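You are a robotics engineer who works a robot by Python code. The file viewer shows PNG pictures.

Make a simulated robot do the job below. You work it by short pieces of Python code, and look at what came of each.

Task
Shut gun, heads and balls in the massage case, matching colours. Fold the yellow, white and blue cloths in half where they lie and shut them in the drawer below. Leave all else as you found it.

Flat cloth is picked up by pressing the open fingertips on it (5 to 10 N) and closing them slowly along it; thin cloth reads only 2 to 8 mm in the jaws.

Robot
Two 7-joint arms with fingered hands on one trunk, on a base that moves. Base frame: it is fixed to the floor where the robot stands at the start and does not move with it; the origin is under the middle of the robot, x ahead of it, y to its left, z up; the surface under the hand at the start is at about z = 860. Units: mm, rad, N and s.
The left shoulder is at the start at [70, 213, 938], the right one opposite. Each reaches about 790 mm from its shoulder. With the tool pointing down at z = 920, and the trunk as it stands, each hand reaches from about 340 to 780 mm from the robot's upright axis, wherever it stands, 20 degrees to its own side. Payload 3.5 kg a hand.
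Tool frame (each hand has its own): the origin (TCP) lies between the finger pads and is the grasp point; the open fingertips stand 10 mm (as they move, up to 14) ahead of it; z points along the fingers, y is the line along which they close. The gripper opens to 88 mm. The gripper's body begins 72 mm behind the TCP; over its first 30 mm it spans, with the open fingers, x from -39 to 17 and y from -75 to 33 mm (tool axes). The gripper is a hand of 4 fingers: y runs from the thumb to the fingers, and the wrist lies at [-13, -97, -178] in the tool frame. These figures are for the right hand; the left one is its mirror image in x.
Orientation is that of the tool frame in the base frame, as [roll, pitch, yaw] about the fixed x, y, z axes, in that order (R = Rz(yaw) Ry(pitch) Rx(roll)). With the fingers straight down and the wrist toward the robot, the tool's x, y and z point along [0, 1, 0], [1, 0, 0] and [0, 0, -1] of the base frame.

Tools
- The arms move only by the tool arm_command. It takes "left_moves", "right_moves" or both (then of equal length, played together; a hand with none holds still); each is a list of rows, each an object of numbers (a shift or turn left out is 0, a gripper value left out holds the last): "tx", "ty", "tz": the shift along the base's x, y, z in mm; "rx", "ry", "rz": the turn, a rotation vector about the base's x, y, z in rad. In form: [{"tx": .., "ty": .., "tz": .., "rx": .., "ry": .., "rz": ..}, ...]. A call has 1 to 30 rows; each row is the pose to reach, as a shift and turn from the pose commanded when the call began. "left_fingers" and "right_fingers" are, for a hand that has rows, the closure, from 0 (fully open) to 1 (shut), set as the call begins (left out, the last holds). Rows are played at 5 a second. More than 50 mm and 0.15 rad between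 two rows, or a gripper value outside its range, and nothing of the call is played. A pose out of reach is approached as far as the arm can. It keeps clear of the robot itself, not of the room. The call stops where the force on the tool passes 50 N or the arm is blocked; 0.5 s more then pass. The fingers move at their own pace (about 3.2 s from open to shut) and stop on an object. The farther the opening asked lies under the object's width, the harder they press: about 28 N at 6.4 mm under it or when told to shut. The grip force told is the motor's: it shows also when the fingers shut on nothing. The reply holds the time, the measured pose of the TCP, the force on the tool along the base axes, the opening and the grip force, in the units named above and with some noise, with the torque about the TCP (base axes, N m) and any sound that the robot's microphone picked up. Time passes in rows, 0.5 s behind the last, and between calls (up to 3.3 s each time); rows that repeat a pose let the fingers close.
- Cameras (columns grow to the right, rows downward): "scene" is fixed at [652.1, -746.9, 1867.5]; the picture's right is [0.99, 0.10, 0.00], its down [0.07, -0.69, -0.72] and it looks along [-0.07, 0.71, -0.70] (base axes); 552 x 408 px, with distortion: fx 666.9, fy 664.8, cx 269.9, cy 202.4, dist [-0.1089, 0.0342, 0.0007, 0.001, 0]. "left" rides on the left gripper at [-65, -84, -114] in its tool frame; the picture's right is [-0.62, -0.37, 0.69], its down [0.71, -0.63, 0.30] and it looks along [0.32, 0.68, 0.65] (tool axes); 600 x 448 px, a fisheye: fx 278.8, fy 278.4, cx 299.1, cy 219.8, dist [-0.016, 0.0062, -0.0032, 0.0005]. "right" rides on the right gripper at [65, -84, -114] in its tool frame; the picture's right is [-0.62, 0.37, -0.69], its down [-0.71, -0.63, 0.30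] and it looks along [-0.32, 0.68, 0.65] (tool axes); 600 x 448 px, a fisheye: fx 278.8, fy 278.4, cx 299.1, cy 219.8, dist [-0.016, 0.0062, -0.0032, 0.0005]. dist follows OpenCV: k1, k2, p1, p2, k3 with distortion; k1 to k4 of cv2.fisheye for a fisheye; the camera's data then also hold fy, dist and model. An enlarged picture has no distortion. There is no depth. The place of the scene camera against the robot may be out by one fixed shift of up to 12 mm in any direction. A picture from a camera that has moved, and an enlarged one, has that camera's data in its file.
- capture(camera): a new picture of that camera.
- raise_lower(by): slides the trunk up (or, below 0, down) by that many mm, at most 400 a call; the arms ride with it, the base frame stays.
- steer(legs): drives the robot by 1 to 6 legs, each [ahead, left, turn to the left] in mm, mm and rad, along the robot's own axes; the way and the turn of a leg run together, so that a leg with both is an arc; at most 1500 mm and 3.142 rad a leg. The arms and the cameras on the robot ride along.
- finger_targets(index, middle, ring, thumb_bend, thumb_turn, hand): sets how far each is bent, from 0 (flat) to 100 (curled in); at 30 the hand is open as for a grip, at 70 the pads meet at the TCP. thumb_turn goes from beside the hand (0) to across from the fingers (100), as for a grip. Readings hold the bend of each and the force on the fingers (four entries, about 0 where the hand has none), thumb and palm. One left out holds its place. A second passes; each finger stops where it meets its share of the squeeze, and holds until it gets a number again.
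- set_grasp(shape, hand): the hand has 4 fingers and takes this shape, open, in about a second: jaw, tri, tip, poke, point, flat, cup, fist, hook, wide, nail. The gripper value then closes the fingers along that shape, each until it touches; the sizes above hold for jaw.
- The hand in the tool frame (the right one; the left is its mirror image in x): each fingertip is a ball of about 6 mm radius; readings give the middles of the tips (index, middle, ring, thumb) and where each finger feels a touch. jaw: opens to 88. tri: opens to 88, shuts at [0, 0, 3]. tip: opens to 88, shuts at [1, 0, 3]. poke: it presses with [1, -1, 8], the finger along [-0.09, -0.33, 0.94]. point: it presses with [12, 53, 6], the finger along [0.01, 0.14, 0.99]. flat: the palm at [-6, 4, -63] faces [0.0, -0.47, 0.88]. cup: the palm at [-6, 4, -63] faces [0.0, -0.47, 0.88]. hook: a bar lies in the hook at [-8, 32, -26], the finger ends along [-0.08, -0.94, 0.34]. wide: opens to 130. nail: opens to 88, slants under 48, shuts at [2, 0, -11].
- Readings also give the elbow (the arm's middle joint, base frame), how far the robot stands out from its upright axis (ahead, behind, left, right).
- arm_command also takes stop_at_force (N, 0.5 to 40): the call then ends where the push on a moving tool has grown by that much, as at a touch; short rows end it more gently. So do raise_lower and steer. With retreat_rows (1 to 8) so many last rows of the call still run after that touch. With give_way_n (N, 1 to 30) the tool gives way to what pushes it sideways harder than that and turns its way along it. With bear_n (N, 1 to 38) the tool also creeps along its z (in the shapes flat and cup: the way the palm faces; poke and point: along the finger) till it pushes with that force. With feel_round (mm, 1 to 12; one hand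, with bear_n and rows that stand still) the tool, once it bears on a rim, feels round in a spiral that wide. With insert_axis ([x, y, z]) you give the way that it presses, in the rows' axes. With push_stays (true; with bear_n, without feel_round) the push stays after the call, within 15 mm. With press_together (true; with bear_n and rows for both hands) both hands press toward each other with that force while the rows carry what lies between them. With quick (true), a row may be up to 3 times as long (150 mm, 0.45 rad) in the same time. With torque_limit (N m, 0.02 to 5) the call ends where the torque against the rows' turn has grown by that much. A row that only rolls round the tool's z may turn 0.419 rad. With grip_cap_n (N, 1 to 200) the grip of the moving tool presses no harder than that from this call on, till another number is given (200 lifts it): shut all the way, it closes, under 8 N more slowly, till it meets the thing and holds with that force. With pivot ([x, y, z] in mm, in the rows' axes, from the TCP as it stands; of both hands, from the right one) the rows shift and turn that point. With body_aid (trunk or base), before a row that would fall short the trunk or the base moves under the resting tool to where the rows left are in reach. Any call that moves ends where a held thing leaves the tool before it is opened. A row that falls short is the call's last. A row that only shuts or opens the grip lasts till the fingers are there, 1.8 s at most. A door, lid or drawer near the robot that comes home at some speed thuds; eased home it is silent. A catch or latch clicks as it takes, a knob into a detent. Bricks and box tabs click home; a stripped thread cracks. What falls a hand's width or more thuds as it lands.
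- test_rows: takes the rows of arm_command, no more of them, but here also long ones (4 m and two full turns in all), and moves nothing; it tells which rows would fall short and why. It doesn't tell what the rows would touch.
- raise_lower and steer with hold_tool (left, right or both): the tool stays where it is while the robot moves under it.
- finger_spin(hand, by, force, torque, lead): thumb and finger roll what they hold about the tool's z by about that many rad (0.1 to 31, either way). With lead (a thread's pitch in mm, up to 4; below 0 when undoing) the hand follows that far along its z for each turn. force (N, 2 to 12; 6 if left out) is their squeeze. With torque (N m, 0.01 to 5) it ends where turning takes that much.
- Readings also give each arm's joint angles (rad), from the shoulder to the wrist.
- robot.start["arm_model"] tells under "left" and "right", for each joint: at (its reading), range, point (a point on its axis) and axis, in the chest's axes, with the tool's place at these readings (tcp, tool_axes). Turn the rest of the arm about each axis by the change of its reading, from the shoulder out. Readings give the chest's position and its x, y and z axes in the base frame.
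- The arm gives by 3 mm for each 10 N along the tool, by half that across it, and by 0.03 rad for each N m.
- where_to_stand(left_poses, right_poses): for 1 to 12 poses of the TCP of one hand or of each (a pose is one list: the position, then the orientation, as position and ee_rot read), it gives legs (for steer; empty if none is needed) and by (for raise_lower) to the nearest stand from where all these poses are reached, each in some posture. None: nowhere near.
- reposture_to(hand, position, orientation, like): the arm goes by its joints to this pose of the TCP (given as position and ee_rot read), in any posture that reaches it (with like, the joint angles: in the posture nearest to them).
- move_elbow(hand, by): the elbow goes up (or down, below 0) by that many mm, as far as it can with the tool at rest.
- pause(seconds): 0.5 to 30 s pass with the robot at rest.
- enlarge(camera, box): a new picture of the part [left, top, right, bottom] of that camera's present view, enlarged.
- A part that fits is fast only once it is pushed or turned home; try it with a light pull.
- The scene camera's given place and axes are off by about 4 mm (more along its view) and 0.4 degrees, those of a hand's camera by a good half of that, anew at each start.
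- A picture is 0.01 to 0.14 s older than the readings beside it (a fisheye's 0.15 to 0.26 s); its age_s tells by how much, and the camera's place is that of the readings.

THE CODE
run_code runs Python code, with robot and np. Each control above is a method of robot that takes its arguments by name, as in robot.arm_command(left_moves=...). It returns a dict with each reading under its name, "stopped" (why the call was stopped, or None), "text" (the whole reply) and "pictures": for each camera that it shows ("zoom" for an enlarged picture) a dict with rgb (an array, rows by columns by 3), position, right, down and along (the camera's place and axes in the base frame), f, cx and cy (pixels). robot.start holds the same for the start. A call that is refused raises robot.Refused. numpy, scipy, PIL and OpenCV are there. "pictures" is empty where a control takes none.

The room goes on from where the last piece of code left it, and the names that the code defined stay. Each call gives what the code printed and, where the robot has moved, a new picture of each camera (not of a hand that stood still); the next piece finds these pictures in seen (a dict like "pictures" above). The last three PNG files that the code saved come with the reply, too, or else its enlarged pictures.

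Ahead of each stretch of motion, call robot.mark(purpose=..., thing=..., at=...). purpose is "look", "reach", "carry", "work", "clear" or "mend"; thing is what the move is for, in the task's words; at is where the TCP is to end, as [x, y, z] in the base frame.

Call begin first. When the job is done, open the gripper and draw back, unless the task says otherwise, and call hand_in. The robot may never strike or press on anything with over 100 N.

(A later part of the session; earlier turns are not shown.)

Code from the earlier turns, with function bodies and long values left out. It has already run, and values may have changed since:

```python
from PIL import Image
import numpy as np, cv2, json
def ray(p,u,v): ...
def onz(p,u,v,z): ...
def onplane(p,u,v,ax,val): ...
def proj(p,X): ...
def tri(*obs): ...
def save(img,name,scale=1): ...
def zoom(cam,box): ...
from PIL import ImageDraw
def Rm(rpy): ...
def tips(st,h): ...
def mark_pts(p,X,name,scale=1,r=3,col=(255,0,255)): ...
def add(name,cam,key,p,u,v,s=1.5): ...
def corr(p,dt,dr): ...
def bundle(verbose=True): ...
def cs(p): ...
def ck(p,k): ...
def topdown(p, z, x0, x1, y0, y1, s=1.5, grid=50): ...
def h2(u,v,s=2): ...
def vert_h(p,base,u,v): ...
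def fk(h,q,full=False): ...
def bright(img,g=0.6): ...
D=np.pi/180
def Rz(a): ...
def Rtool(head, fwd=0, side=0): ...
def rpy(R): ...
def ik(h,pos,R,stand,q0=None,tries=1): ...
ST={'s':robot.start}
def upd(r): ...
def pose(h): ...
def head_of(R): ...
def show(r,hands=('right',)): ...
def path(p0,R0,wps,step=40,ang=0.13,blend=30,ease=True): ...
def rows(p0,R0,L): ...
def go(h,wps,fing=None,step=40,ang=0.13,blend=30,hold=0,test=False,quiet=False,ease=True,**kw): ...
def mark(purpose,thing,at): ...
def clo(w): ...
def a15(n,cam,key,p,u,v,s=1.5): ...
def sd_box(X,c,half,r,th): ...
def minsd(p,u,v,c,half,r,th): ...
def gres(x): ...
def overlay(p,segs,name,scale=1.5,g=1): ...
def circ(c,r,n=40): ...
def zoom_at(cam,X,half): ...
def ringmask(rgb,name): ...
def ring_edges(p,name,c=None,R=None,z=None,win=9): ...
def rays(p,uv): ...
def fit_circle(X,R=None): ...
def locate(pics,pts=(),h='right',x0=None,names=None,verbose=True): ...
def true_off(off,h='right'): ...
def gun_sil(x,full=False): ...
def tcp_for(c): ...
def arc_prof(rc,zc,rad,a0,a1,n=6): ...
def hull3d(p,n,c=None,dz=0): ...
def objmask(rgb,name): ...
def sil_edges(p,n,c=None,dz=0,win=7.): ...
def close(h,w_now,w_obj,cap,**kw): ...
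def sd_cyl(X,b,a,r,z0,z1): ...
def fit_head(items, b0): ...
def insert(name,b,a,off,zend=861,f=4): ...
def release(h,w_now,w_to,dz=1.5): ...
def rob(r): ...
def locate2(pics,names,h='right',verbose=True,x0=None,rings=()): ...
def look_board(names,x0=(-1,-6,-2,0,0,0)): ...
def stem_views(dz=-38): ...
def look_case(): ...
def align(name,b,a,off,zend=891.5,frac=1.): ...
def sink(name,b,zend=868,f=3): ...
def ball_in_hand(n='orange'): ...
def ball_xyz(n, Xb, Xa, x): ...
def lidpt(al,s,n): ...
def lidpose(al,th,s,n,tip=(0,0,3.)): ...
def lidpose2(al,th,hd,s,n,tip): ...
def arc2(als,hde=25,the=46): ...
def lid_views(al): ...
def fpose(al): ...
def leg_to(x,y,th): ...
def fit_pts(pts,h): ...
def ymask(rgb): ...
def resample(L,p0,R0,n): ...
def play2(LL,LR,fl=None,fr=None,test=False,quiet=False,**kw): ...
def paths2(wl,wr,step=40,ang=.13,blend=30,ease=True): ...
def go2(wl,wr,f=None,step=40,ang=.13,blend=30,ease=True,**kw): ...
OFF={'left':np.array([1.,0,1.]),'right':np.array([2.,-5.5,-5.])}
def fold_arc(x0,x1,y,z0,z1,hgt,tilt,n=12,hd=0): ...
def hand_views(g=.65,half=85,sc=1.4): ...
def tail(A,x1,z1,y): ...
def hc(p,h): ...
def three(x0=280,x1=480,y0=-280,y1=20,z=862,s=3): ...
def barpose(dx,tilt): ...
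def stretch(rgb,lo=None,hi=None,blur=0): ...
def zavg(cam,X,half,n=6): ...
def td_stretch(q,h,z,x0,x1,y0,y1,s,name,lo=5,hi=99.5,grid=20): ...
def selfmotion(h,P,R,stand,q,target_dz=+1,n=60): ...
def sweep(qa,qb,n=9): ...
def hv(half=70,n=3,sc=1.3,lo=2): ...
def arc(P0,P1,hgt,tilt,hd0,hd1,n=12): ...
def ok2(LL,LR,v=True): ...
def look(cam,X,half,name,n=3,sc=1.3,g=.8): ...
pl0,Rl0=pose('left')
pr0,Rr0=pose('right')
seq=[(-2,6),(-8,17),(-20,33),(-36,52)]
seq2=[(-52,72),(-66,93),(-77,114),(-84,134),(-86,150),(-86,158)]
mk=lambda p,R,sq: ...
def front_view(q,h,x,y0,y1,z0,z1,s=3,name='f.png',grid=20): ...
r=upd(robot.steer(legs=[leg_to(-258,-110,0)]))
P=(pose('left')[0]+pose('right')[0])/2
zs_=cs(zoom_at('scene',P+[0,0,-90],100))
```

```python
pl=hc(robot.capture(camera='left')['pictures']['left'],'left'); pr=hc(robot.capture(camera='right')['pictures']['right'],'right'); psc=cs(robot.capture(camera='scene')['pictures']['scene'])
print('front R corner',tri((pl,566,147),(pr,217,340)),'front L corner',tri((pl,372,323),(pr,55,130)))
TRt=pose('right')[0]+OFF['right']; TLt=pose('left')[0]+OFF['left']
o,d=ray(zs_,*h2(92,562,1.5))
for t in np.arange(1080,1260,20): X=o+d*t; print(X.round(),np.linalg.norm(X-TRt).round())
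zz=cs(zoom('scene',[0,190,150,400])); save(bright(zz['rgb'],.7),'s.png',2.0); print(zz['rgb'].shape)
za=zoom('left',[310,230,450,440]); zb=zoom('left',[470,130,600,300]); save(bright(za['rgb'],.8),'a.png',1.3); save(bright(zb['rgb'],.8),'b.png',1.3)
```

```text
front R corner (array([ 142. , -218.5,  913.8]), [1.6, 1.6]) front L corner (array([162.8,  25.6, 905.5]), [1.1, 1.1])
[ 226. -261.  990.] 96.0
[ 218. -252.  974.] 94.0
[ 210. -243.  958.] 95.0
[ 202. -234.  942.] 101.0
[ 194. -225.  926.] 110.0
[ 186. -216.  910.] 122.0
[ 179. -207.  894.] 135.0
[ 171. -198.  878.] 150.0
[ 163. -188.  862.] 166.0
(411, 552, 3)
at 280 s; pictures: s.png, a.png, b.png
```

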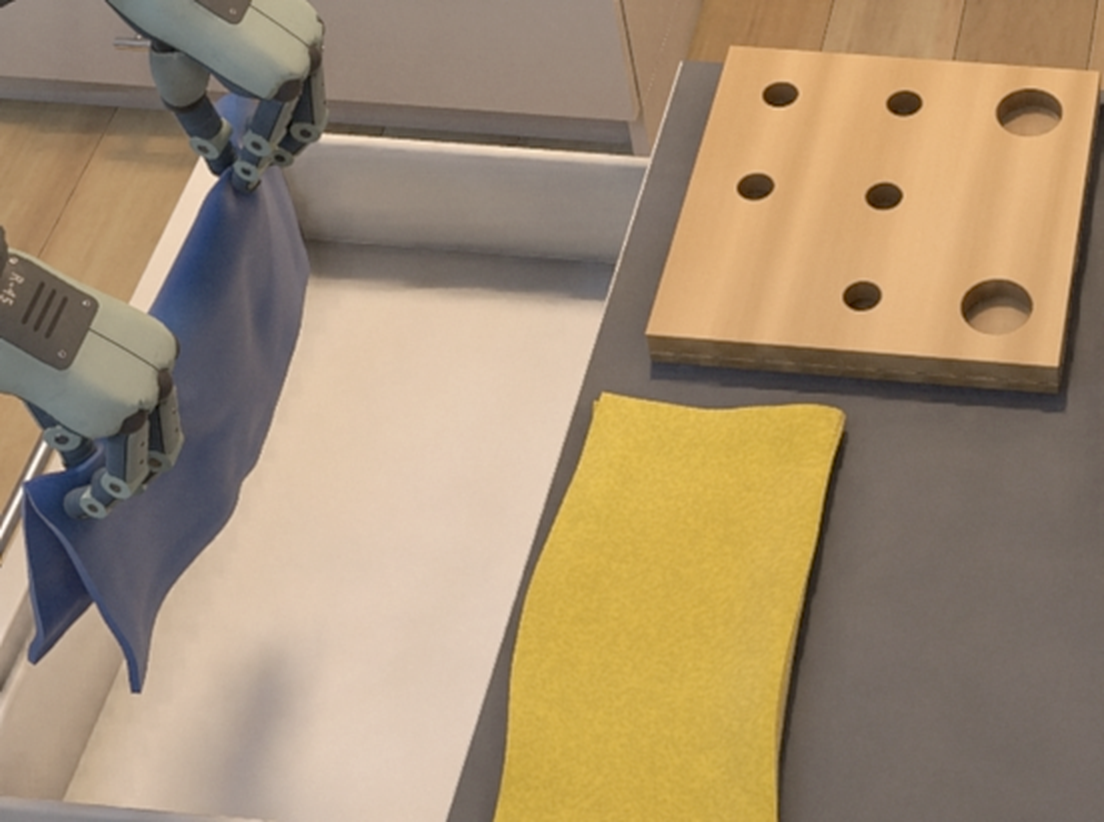

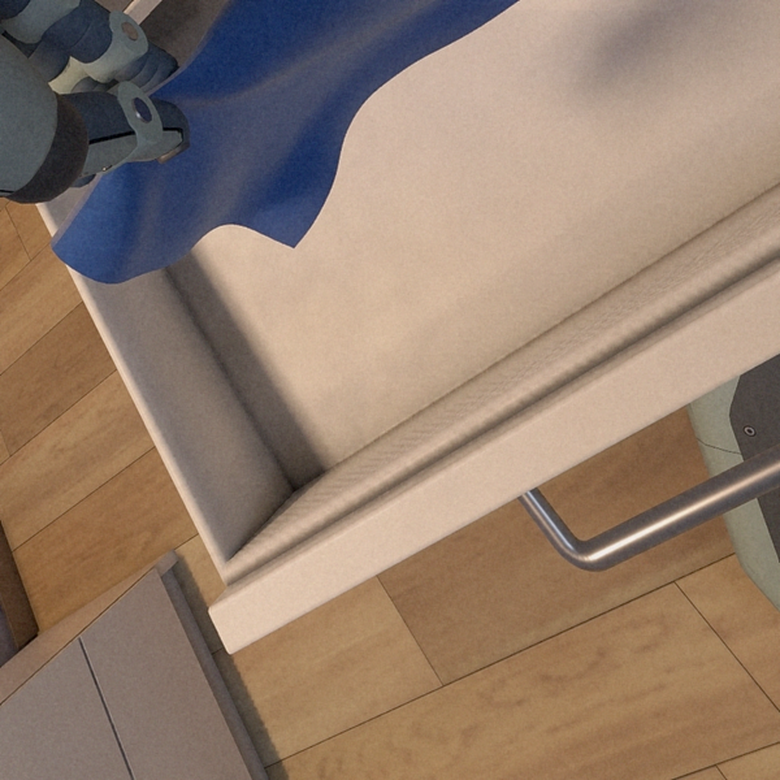

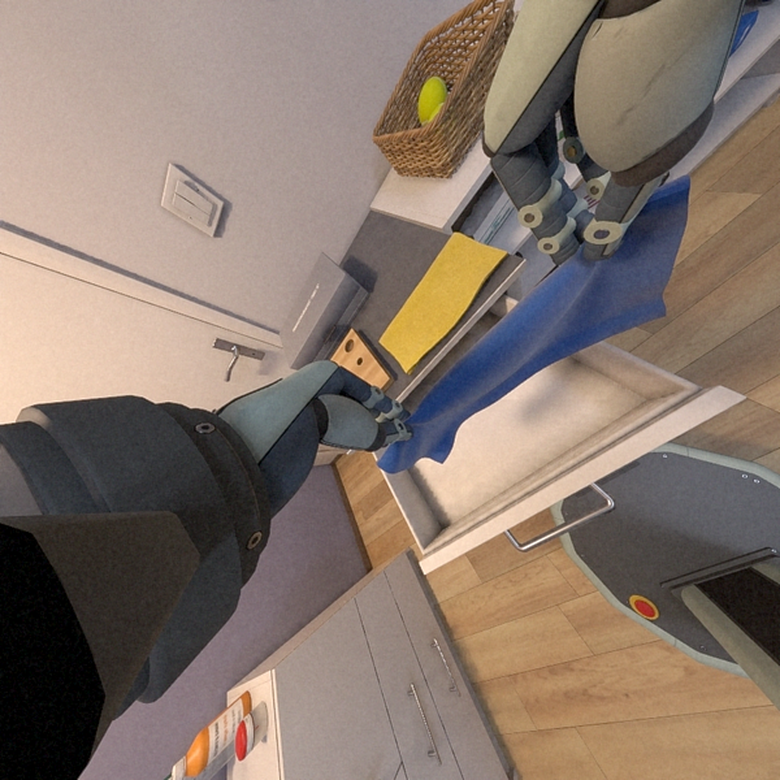

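```python
ZA=hc(za,'left')
o1,d1=ray(zz,*h2(450,251,2.0)); o2,d2=ray(zz,*h2(600,262,2.0)); o3,d3=ray(zz,*h2(100,715,2.0)); o4,d4=ray(zz,*h2(68,790,2.0))
for z in (715,725,735,745):
    print(z,'Lcam corner',onz(ZA,*h2(297,490,1.3),z).round(),'left wall',onz(ZA,*h2(170,270,1.3),z).round(),'front wall',onz(ZA,*h2(770,187,1.3),z).round(),
      '| scene left wall',onz(zz,*h2(450,251,2.0),z).round(),'front wall',onz(zz,*h2(100,715,2.0),z).round())
for z in (810,820,830):
    print(z,'top inner corner',onz(ZA,*h2(229,560,1.3),z).round(),'scene left top',onz(zz,*h2(450,150,2.0),z).round(),'scene right top',onz(zz,*h2(100,803,2.0),z).round(),'Lcam right top',onz(pl,580,215,z).round(),'Rcam',onz(pr,159,362,z).round())
```

```text
715 Lcam corner [ 79. 198. 715.] left wall [222. 196. 715.] front wall [  78. -104.  715.] | scene left wall [163. 202. 715.] front wall [  75. -120.  715.]
725 Lcam corner [ 80. 192. 725.] left wall [220. 189. 725.] front wall [  80. -103.  725.] | scene left wall [167. 194. 725.] front wall [  80. -125.  725.]
735 Lcam corner [ 81. 186. 735.] left wall [218. 183. 735.] front wall [  81. -103.  735.] | scene left wall [171. 185. 735.] front wall [  85. -131.  735.]
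745 Lcam corner [ 82. 179. 745.] left wall [216. 177. 745.] front wall [  82. -102.  745.] | scene left wall [176. 177. 745.] front wall [  90. -136.  745.]
810 top inner corner [ 81. 193. 810.] scene left top [182. 197. 810.] scene right top [ 140. -216.  810.] Lcam right top [  81. -221.  810.] Rcam [  80. -221.  810.]
820 top inner corner [ 82. 185. 820.] scene left top [187. 188. 820.] scene right top [ 145. -221.  820.] Lcam right top [  83. -217.  820.] Rcam [  81. -218.  820.]
830 top inner corner [ 84. 177. 830.] scene left top [191. 179. 830.] scene right top [ 150. -226.  830.] Lcam right top [  84. -213.  830.] Rcam [  82. -215.  830.]
at 280 s; pictures: none, as the robot has not moved
```

```python
def lay_path(dy,zf,x0=118,x1=242,Lh=104,dzend=8):
    # zf: told left z of the pinch when it stands on the surface; Lh: rise from there at which the edge touches
    pl0,Rl0=pose('left'); pr0,Rr0=pose('right'); dR=pr0-pl0; dR[0]=0.5
    y=pl0[1]+dy
    pre=[(np.array([pl0[0]-15,y,zf+Lh+105]),Rtool(0,-11)),(np.array([x0+22,y,zf+Lh+45]),Rtool(0,-11)),(np.array([x0,y,zf+Lh+8]),Rtool(0,-11))]
    A=path(pl0,Rl0,pre,step=30,blend=30)
    prof=[(0.015,0),(0.07,.035),(0.17,.09),(0.30,.19),(0.45,.33),(0.60,.49),(0.74,.65),(0.86,.80),(0.95,.92),(1,1)]
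    A2=[(np.array([x0+(x1-x0)*a,y,zf+Lh-(Lh-dzend)*b]),Rtool(0,-11+5*b)) for a,b in prof]
    f=lambda L:[(p+dR,R) for p,R in L]
    return A,f(A),A2,f(A2)
A,B,A2,B2=lay_path(50,738.8)
print(len(A),ok2(A+A2,B+B2)); print(A2[-1][0],B2[-1][0])
if ok2(A+A2,B+B2):
    mark('carry','blue cloth',A2[-1][0])
    r=play2(A+A2[:5],B+B2[:5])
    zz=cs(zoom('scene',[0,250,170,400])); save(bright(zz['rgb'],.7),'s.png',2.0)
```

```text
8 True
[242.   33.6 746.8] [ 242.5 -123.5  751.6]
left pos [173.0, 34.8, 811.3] head -0.2 z [-0.163, -0.003, -0.987] F [-0.2, -1.0, 0.7] T [0.1, 0.01, 0.04] w 0.0 gf 28.2 ff [0.1, 0.0, 0.0, 0.1, 0.0, 0.1]
right pos [173.8, -122.9, 816.4] head -0.0 z [-0.16, -0.002, -0.987] F [-0.1, -0.4, 0.2] T [0.13, -0.02, 0.03] w 0.0 gf 28.0 ff [0.1, 0.0, 0.0, 0.0, 0.1, 0.0]
t 283.1 base [-263.6, -117.2, 0.007] chest [-258.8, -116.2, 1168.4]
  >> left joints allow a turn about the tool's z of: [3.665, -0.524] | right joints allow a turn about the tool's z of: [0.698, -3.84]
at 284 s; pictures: scene, right, left, s.png
```

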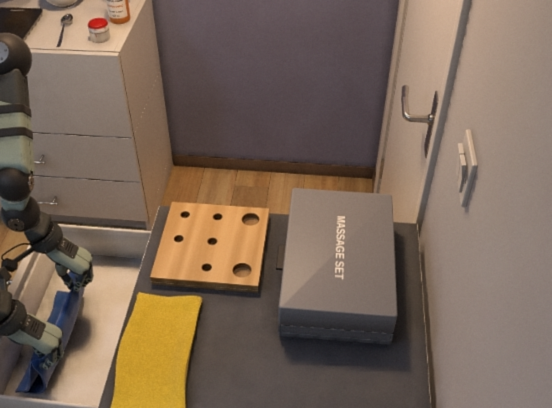

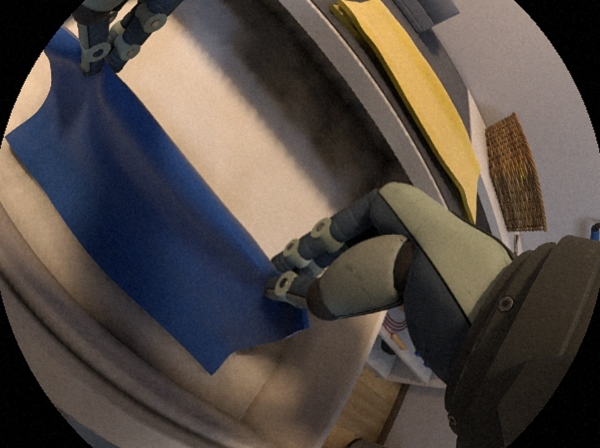

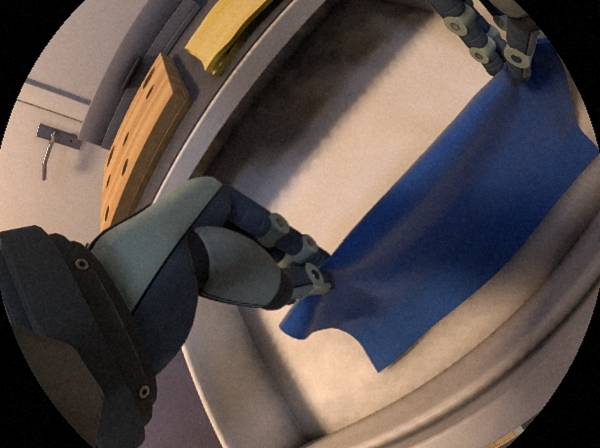

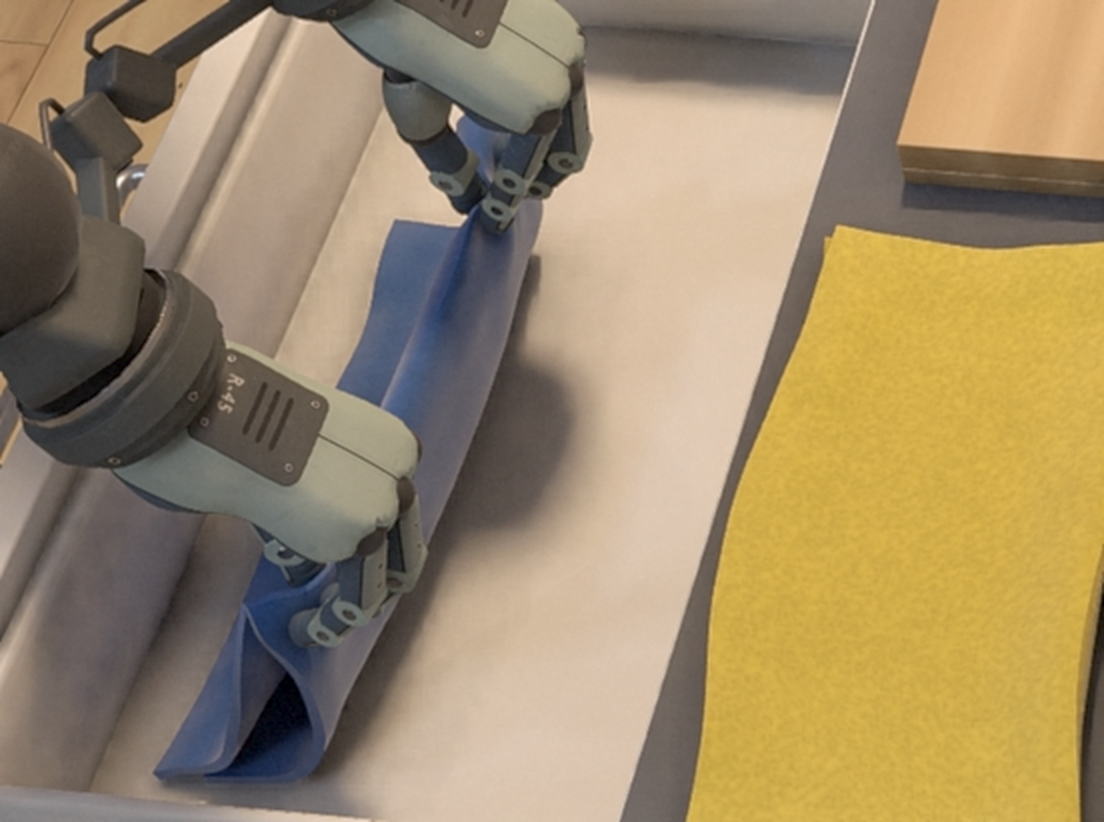

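```python
r=play2(A2[5:],B2[5:])
zz=cs(zoom('scene',[0,250,170,400])); save(bright(zz['rgb'],.7),'s.png',2.0)
```

```text
left pos [242.5, 33.0, 746.0] head 0.0 z [-0.109, 0.002, -0.994] F [-0.3, 0.6, 0.0] T [-0.09, -0.02, -0.06] w 0.0 gf 27.5 ff [0.0, 0.1, 0.0, 0.0, 0.0, 0.1]
right pos [242.9, -123.4, 751.0] head 0.3 z [-0.108, 0.002, -0.994] F [-0.2, -1.3, 0.8] T [0.23, 0.03, 0.13] w 0.0 gf 28.1 ff [0.0, 0.1, 0.1, 0.1, 0.1, 0.0]
t 284.9 base [-263.6, -117.2, 0.007] chest [-258.1, -116.6, 1168.2]
  >> left joints allow a turn about the tool's z of: [2.443, -0.698] | right joints allow a turn about the tool's z of: [0.698, -2.094]
at 286 s; pictures: scene, right, left, s.png
```

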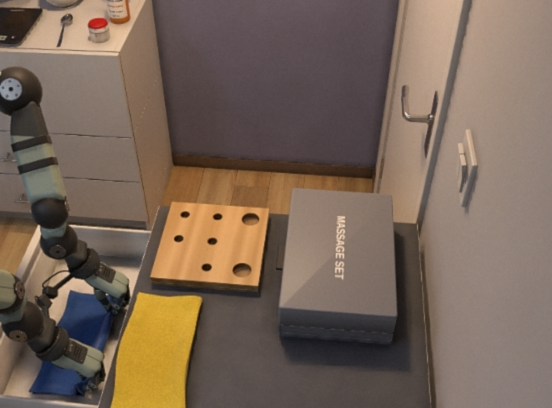

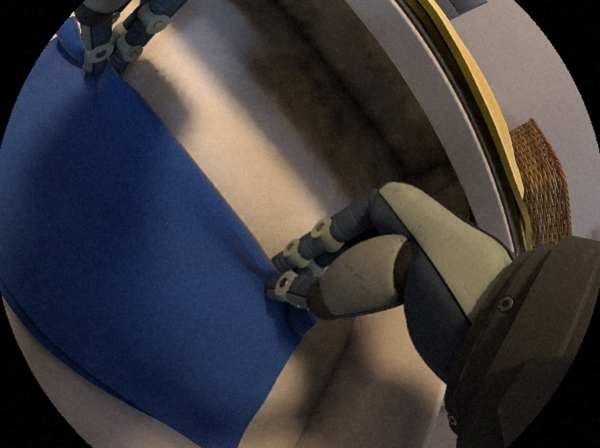

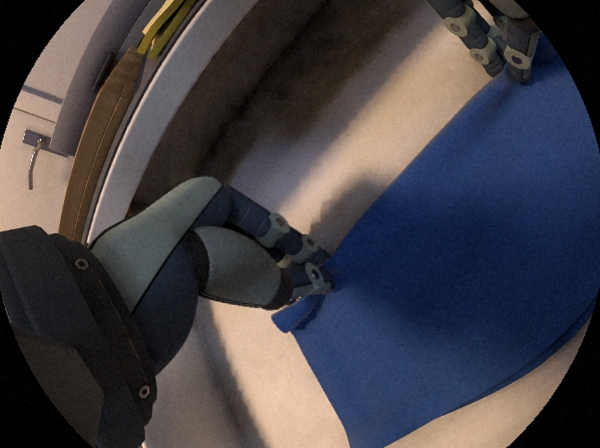

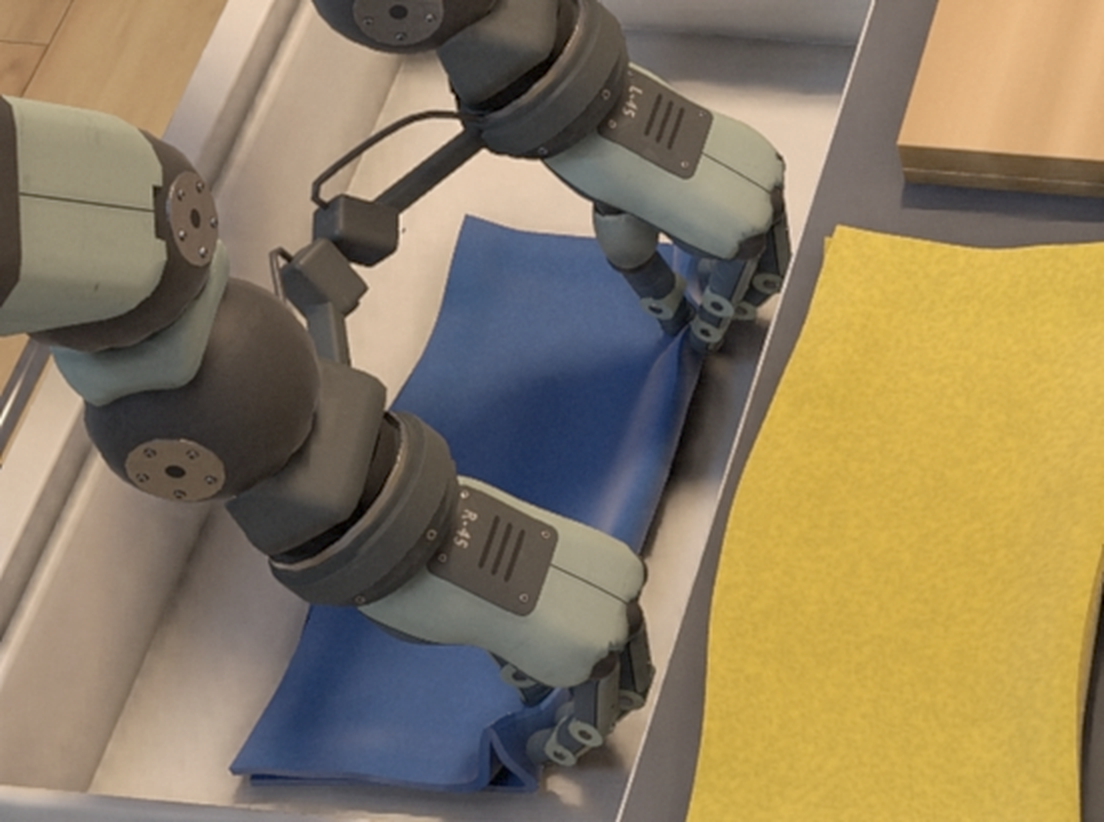

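```python
pl0,Rl0=pose('left'); pr0,Rr0=pose('right')
seq=[(2,0,1),(4,.5,2),(6,1,4),(6,3,11),(3,5,28),(-3,5,55),(-8,5,80),(-10,5,95)]
A=[(pl0+[a,b,c],Rl0) for a,b,c in seq]; B=[(pr0+[a,-b,c],Rr0) for a,b,c in seq]
if ok2(A,B):
    mark('clear','blue cloth',A[-1][0]+[0,0,70])
    r=play2(A,B,clo(24),clo(24))
    r=upd(robot.raise_lower(by=70)); show(r,('left','right'))
    zz=cs(zoom('scene',[0,250,170,400])); save(bright(zz['rgb'],.7),'s.png',2.0)
    qa_=zavg('left',np.array([190,-45,735]),135,2); qb_=zavg('right',np.array([190,-45,735]),135,2)
    td_stretch(qa_,'left',735,80,310,-200,110,3.2,'a.png',1); td_stretch(qb_,'right',735,80,310,-200,110,3.2,'b.png',1)
```

```text
left pos [232.4, 38.6, 841.4] head -0.0 z [-0.107, 0.003, -0.994] F [-0.3, -0.7, -0.1] T [0.08, -0.04, 0.04] w 26.0 gf 0.1 ff [0.0, 0.0, 0.0, 0.0, 0.1, 0.0]
right pos [232.2, -128.5, 846.5] head 0.3 z [-0.106, 0.001, -0.994] F [0.0, -0.4, 0.4] T [0.06, 0.02, 0.02] w 26.4 gf 0.1 ff [0.0, 0.1, 0.0, 0.0, 0.0, 0.0]
t 289.1 base [-263.6, -117.2, 0.007] chest [-258.4, -116.5, 1169.3]
  >> left joints allow a turn about the tool's z of: [4.014, -0.698] | right joints allow a turn about the tool's z of: [0.873, -2.793]
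left pos [233.0, 38.3, 910.6] head -0.0 z [-0.107, 0.003, -0.994] F [-0.3, -0.6, 0.0] T [0.09, -0.04, 0.04] w 26.0 gf 0.0 ff [0.1, 0.0, 0.1, 0.0, 0.0, 0.0]
right pos [232.8, -128.2, 915.1] head 0.3 z [-0.106, 0.001, -0.994] F [0.1, -0.6, 0.4] T [0.07, 0.02, 0.03] w 26.4 gf 0.0 ff [0.0, 0.0, 0.0, 0.1, 0.0, 0.0]
t 290.5 base [-263.6, -117.2, 0.007] chest [-257.8, -116.4, 1239.7]
left noise 3.83
right noise 3.96
at 290 s; pictures: scene, right, left, s.png, a.png, b.png
```

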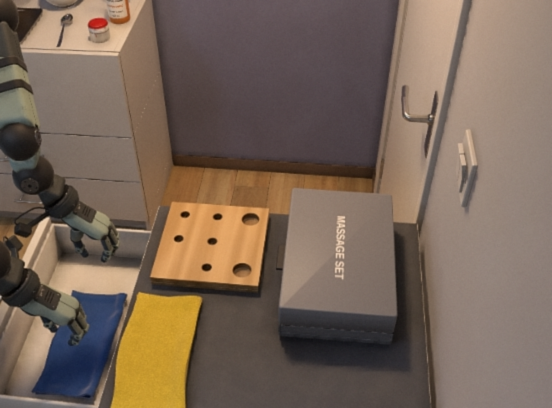

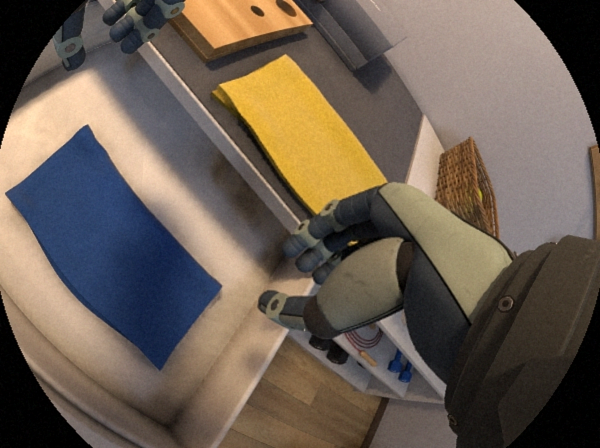

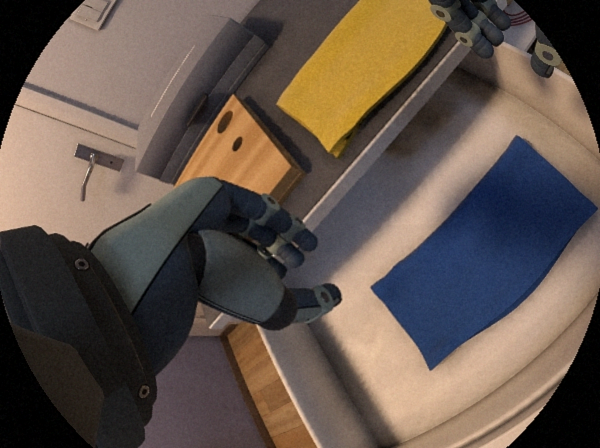

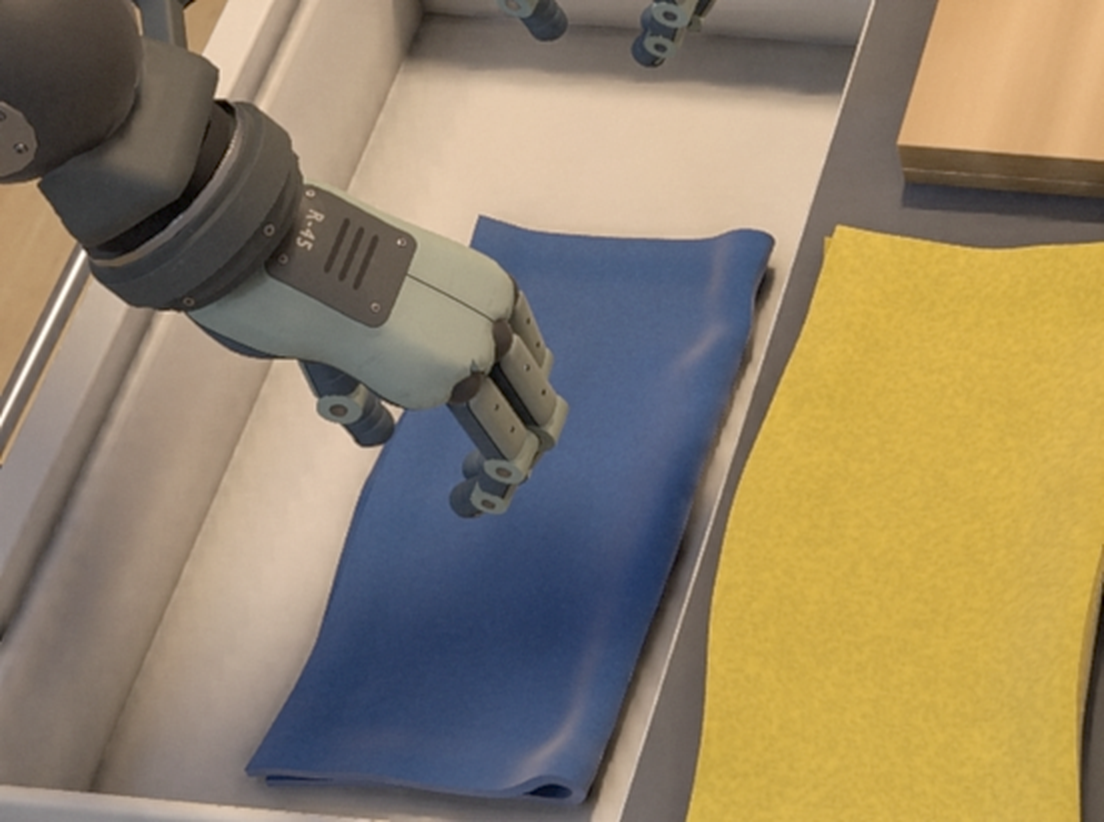

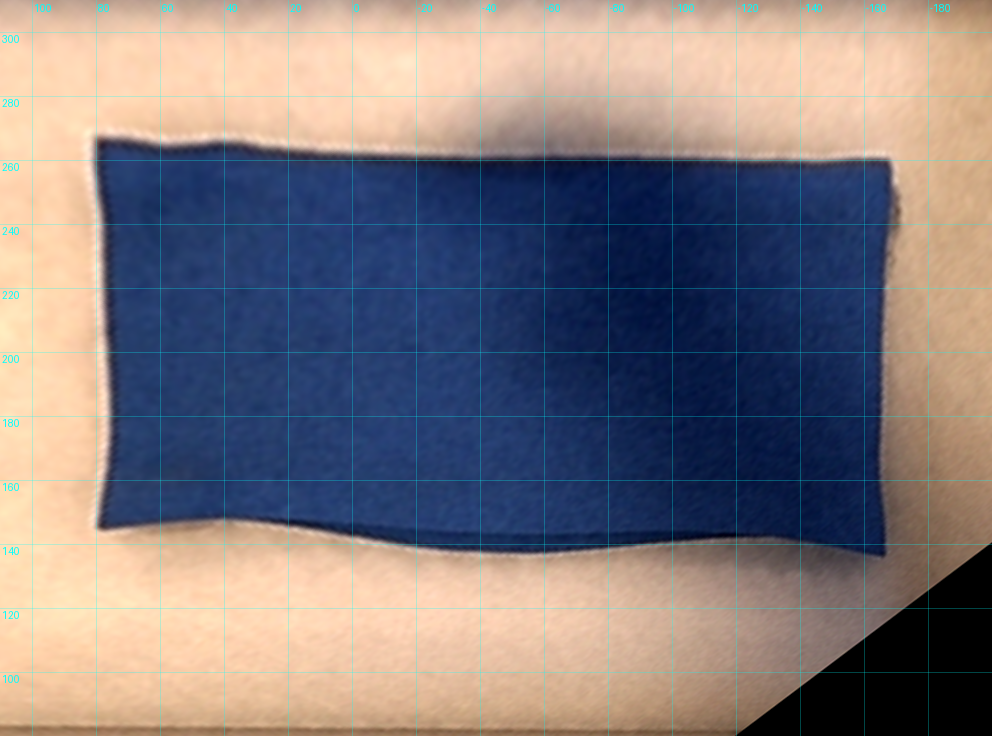

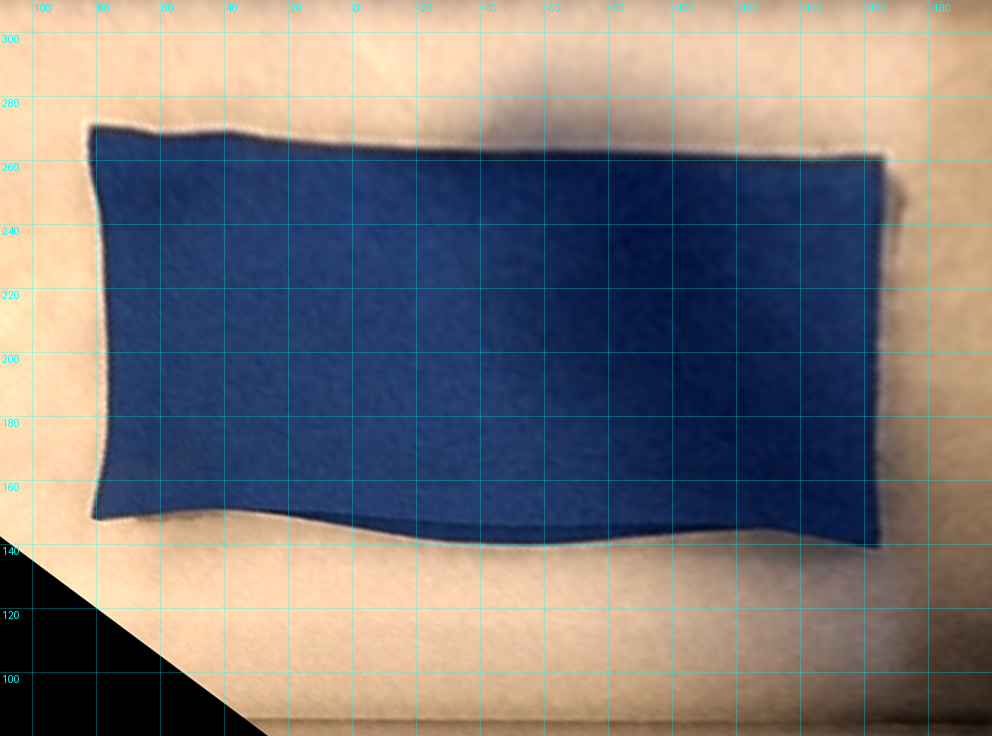

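```python
mark('reach','yellow cloth',[437,-45,891])
r=upd(robot.steer(legs=[leg_to(-205,-120,0)])); 
Rc=Rtool(0,-11)
TL=np.array([439,-45,894.])-OFF['left']; TR=np.array([446,-217,893.])-OFF['right']
wl=[(TL+[-50,20,18],Rc),(TL,Rc)]; wr=[(TR+[-50,20,18],Rc),(TR,Rc)]
A,B=paths2(wl,wr,step=34,ang=.1,blend=30)
if ok2(A,B):
    r=play2(A,B,clo(25),clo(25))
    robot.pause(seconds=0.5)
    fa=zavg('left',np.array([445,-48,865]),85,2); fb=zavg('right',np.array([452,-214,865]),85,2)
    td_stretch(fa,'left',866,390,500,-110,10,7,'a.png',2,grid=10); td_stretch(fb,'right',866,390,500,-275,-155,7,'b.png',2,grid=10)
    print(tips(ST['s'],'left').round(1)+OFF['left']); print(tips(ST['s'],'right').round(1)+OFF['right']); print(fa['position'],fb['position'],r['left_elbow'],r['right_elbow'])
```

```text
left pos [436.9, -45.9, 892.2] head -0.2 z [-0.187, 0.004, -0.982] F [-0.2, -0.7, 0.0] T [0.08, -0.02, 0.04] w 27.2 gf 0.0 ff [0.1, 0.1, 0.0, 0.0, 0.0, 0.0]
right pos [443.4, -212.1, 898.1] head -0.2 z [-0.191, -0.002, -0.982] F [-0.2, -0.8, 0.6] T [0.1, -0.02, 0.02] w 26.4 gf 0.1 ff [0.0, 0.1, 0.0, 0.0, 0.0, 0.0]
t 294.1 base [-207.6, -119.9, 0.002] chest [-199.5, -120.1, 1239.4]
  >> left joints allow a turn about the tool's z of: [0.873, -0.349] | right joints allow a turn about the tool's z of: [0.524, -0.873]
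left noise 3.73
right noise 3.61
[[455.2 -51.4 887.5]
 [456.9 -36.8 889.2]
 [457.  -23.3 890.7]
 [420.  -45.8 896.8]]
[[ 461.8 -212.7  885.9]
 [ 462.2 -225.9  887.1]
 [ 463.5 -240.8  887.9]
 [ 427.2 -217.1  895.1]]
[ 376.8 -111.2 1018.2] [ 383.6 -145.2 1025.6] [161.1, 69.9, 1246.0] [158.9, -302.0, 1265.1]
at 295 s; pictures: scene, right, left, a.png, b.png
```

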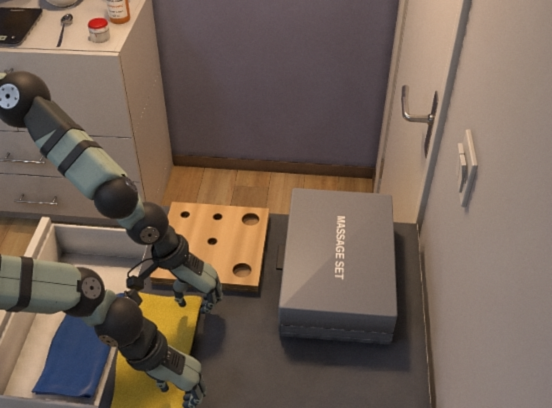

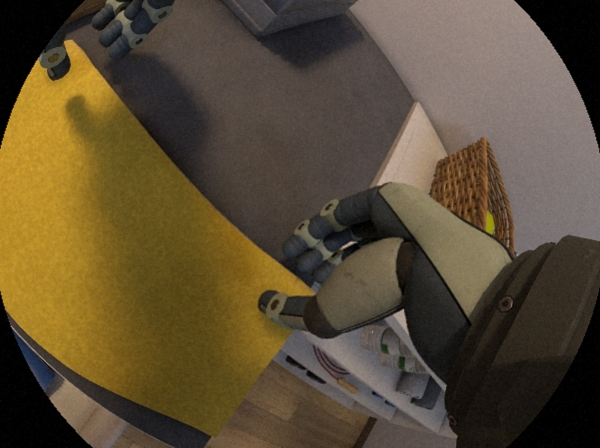

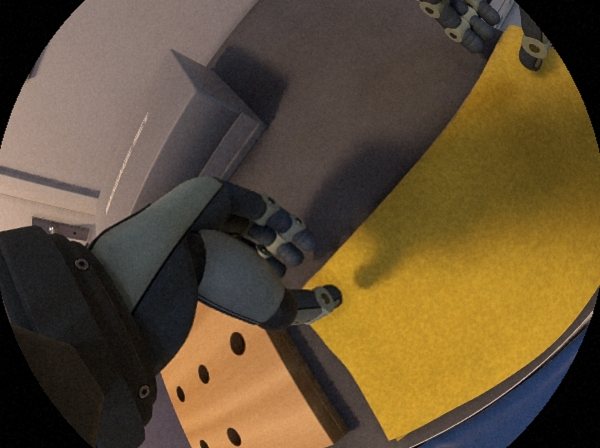

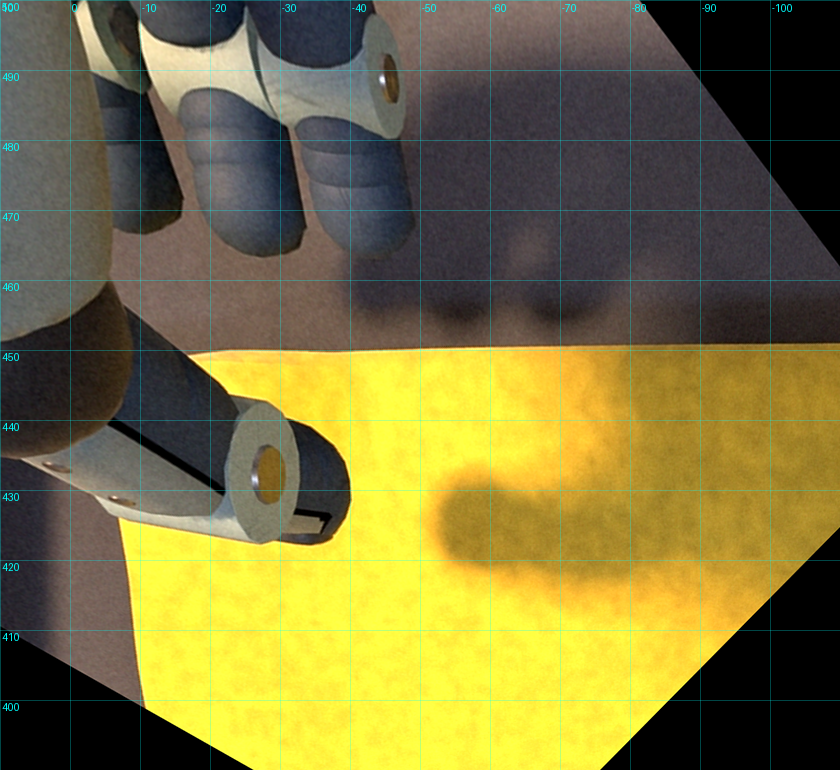

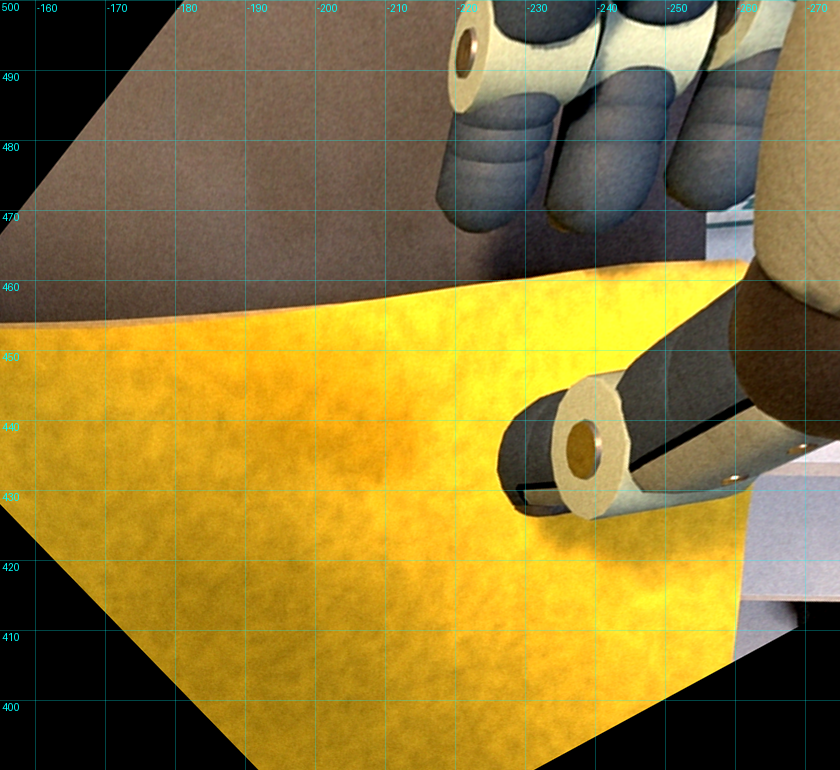

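```python
def crease_pinch(name,txl,txr,zs=(-6,-11,-13,-13,-13,-13),hd=0):
    pl_,_=pose('left'); mark('reach',name,pl_+[-8,0,-22])
    r=upd(robot.arm_command(left_moves=[dict(tx=txl,tz=z) for z in zs],right_moves=[dict(tx=txr,tz=z) for z in zs],bear_n=6)); show(r,('left','right'))
    print(tips(ST['s'],'left').round(1)+OFF['left']); print(tips(ST['s'],'right').round(1)+OFF['right'])
    if r['stopped'] or min(r['left_ft_force'][2],r['right_ft_force'][2])<2.5: return None
    d=Rz(hd*D)@np.array([-1.,0,0])
    mv=[dict(tx=float(a*d[0]),ty=float(a*d[1])) for a in (2.6,5.2,7.8,10.2,11.5,11.5)]
    r=upd(robot.arm_command(left_moves=mv,right_moves=mv,left_fingers=1.0,right_fingers=1.0,bear_n=6)); show(r,('left','right'))
    return r
r=crease_pinch('yellow cloth',4.3,6.5)
if r:
    pl0,Rl0=pose('left'); pr0,Rr0=pose('right')
    seq=[(-2,6),(-8,17),(-20,33),(-36,52)]
    if ok2(mk(pl0,Rl0,seq),mk(pr0,Rr0,seq)):
        mark('carry','yellow cloth',[242,38,760])
        r=play2(mk(pl0,Rl0,seq),mk(pr0,Rr0,seq))
    o=hv(140,2)
    z=zoom_at('scene',np.array([390,-130,885]),90); save(bright(z['rgb'],.8),'s.png',1.5)
```

```text
left pos [440.1, -46.4, 868.7] head -0.2 z [-0.184, -0.001, -0.983] F [1.3, -0.4, 6.4] T [0.01, -0.08, 0.04] w 24.8 gf 0.2 ff [5.7, 0.0, 0.0, 0.0, 0.0, 0.0]
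right pos [449.1, -211.6, 874.2] head -0.3 z [-0.184, -0.001, -0.983] F [0.8, -0.8, 5.3] T [0.12, -0.08, 0.02] w 26.4 gf 0.1 ff [4.2, 0.1, 0.0, 0.0, 0.0, 0.0]
t 296.3 base [-207.5, -119.9, 0.002] chest [-200.4, -120.2, 1239.6]
  >> left joints allow a turn about the tool's z of: [0.873, -0.349] | right joints allow a turn about the tool's z of: [0.524, -0.698]
[[458.5 -52.  864.1]
 [460.1 -37.3 865.7]
 [460.2 -23.8 867.2]
 [423.4 -45.6 871.9]]
[[ 467.6 -212.2  862.1]
 [ 468.  -225.4  863.3]
 [ 469.2 -240.3  864.1]
 [ 432.8 -216.6  871.1]]
left pos [430.1, -46.5, 869.2] head -0.1 z [-0.186, -0.002, -0.983] F [4.2, -0.7, 5.6] T [0.06, 0.02, 0.02] w 0.0 gf 27.9 ff [0.1, 0.1, 0.0, 0.0, 0.1, 0.1]
right pos [439.4, -212.5, 874.4] head -0.3 z [-0.183, -0.001, -0.983] F [3.7, 0.3, 5.8] T [0.08, 0.01, 0.02] w 0.0 gf 27.9 ff [0.0, 0.0, 0.1, 0.0, 0.1, 0.0]
t 298.0 base [-207.5, -119.9, 0.002] chest [-199.3, -120.1, 1239.6]
  >> left joints allow a turn about the tool's z of: [1.047, -0.524] | right joints allow a turn about the tool's z of: [0.524, -0.873]
left pos [390.5, -45.7, 918.6] head -0.1 z [-0.193, 0.0, -0.981] F [0.1, -0.8, 0.0] T [0.08, 0.01, 0.03] w 0.0 gf 27.6 ff [0.1, 0.0, 0.0, 0.0, 0.0, 0.1]
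right pos [399.6, -211.8, 924.6] head -0.2 z [-0.189, -0.002, -0.982] F [-0.1, -0.6, 0.4] T [0.1, -0.02, 0.02] w 0.0 gf 28.4 ff [0.0, 0.0, 0.1, 0.0, 0.0, 0.0]
t 300.1 base [-207.5, -119.9, 0.002] chest [-199.6, -120.1, 1239.6]
  >> left joints allow a turn about the tool's z of: [1.571, -0.698] | right joints allow a turn about the tool's z of: [0.873, -1.396]
left noise 4.32
right noise 3.67
at 300 s; pictures: scene, right, left, a.png, b.png, s.png
```

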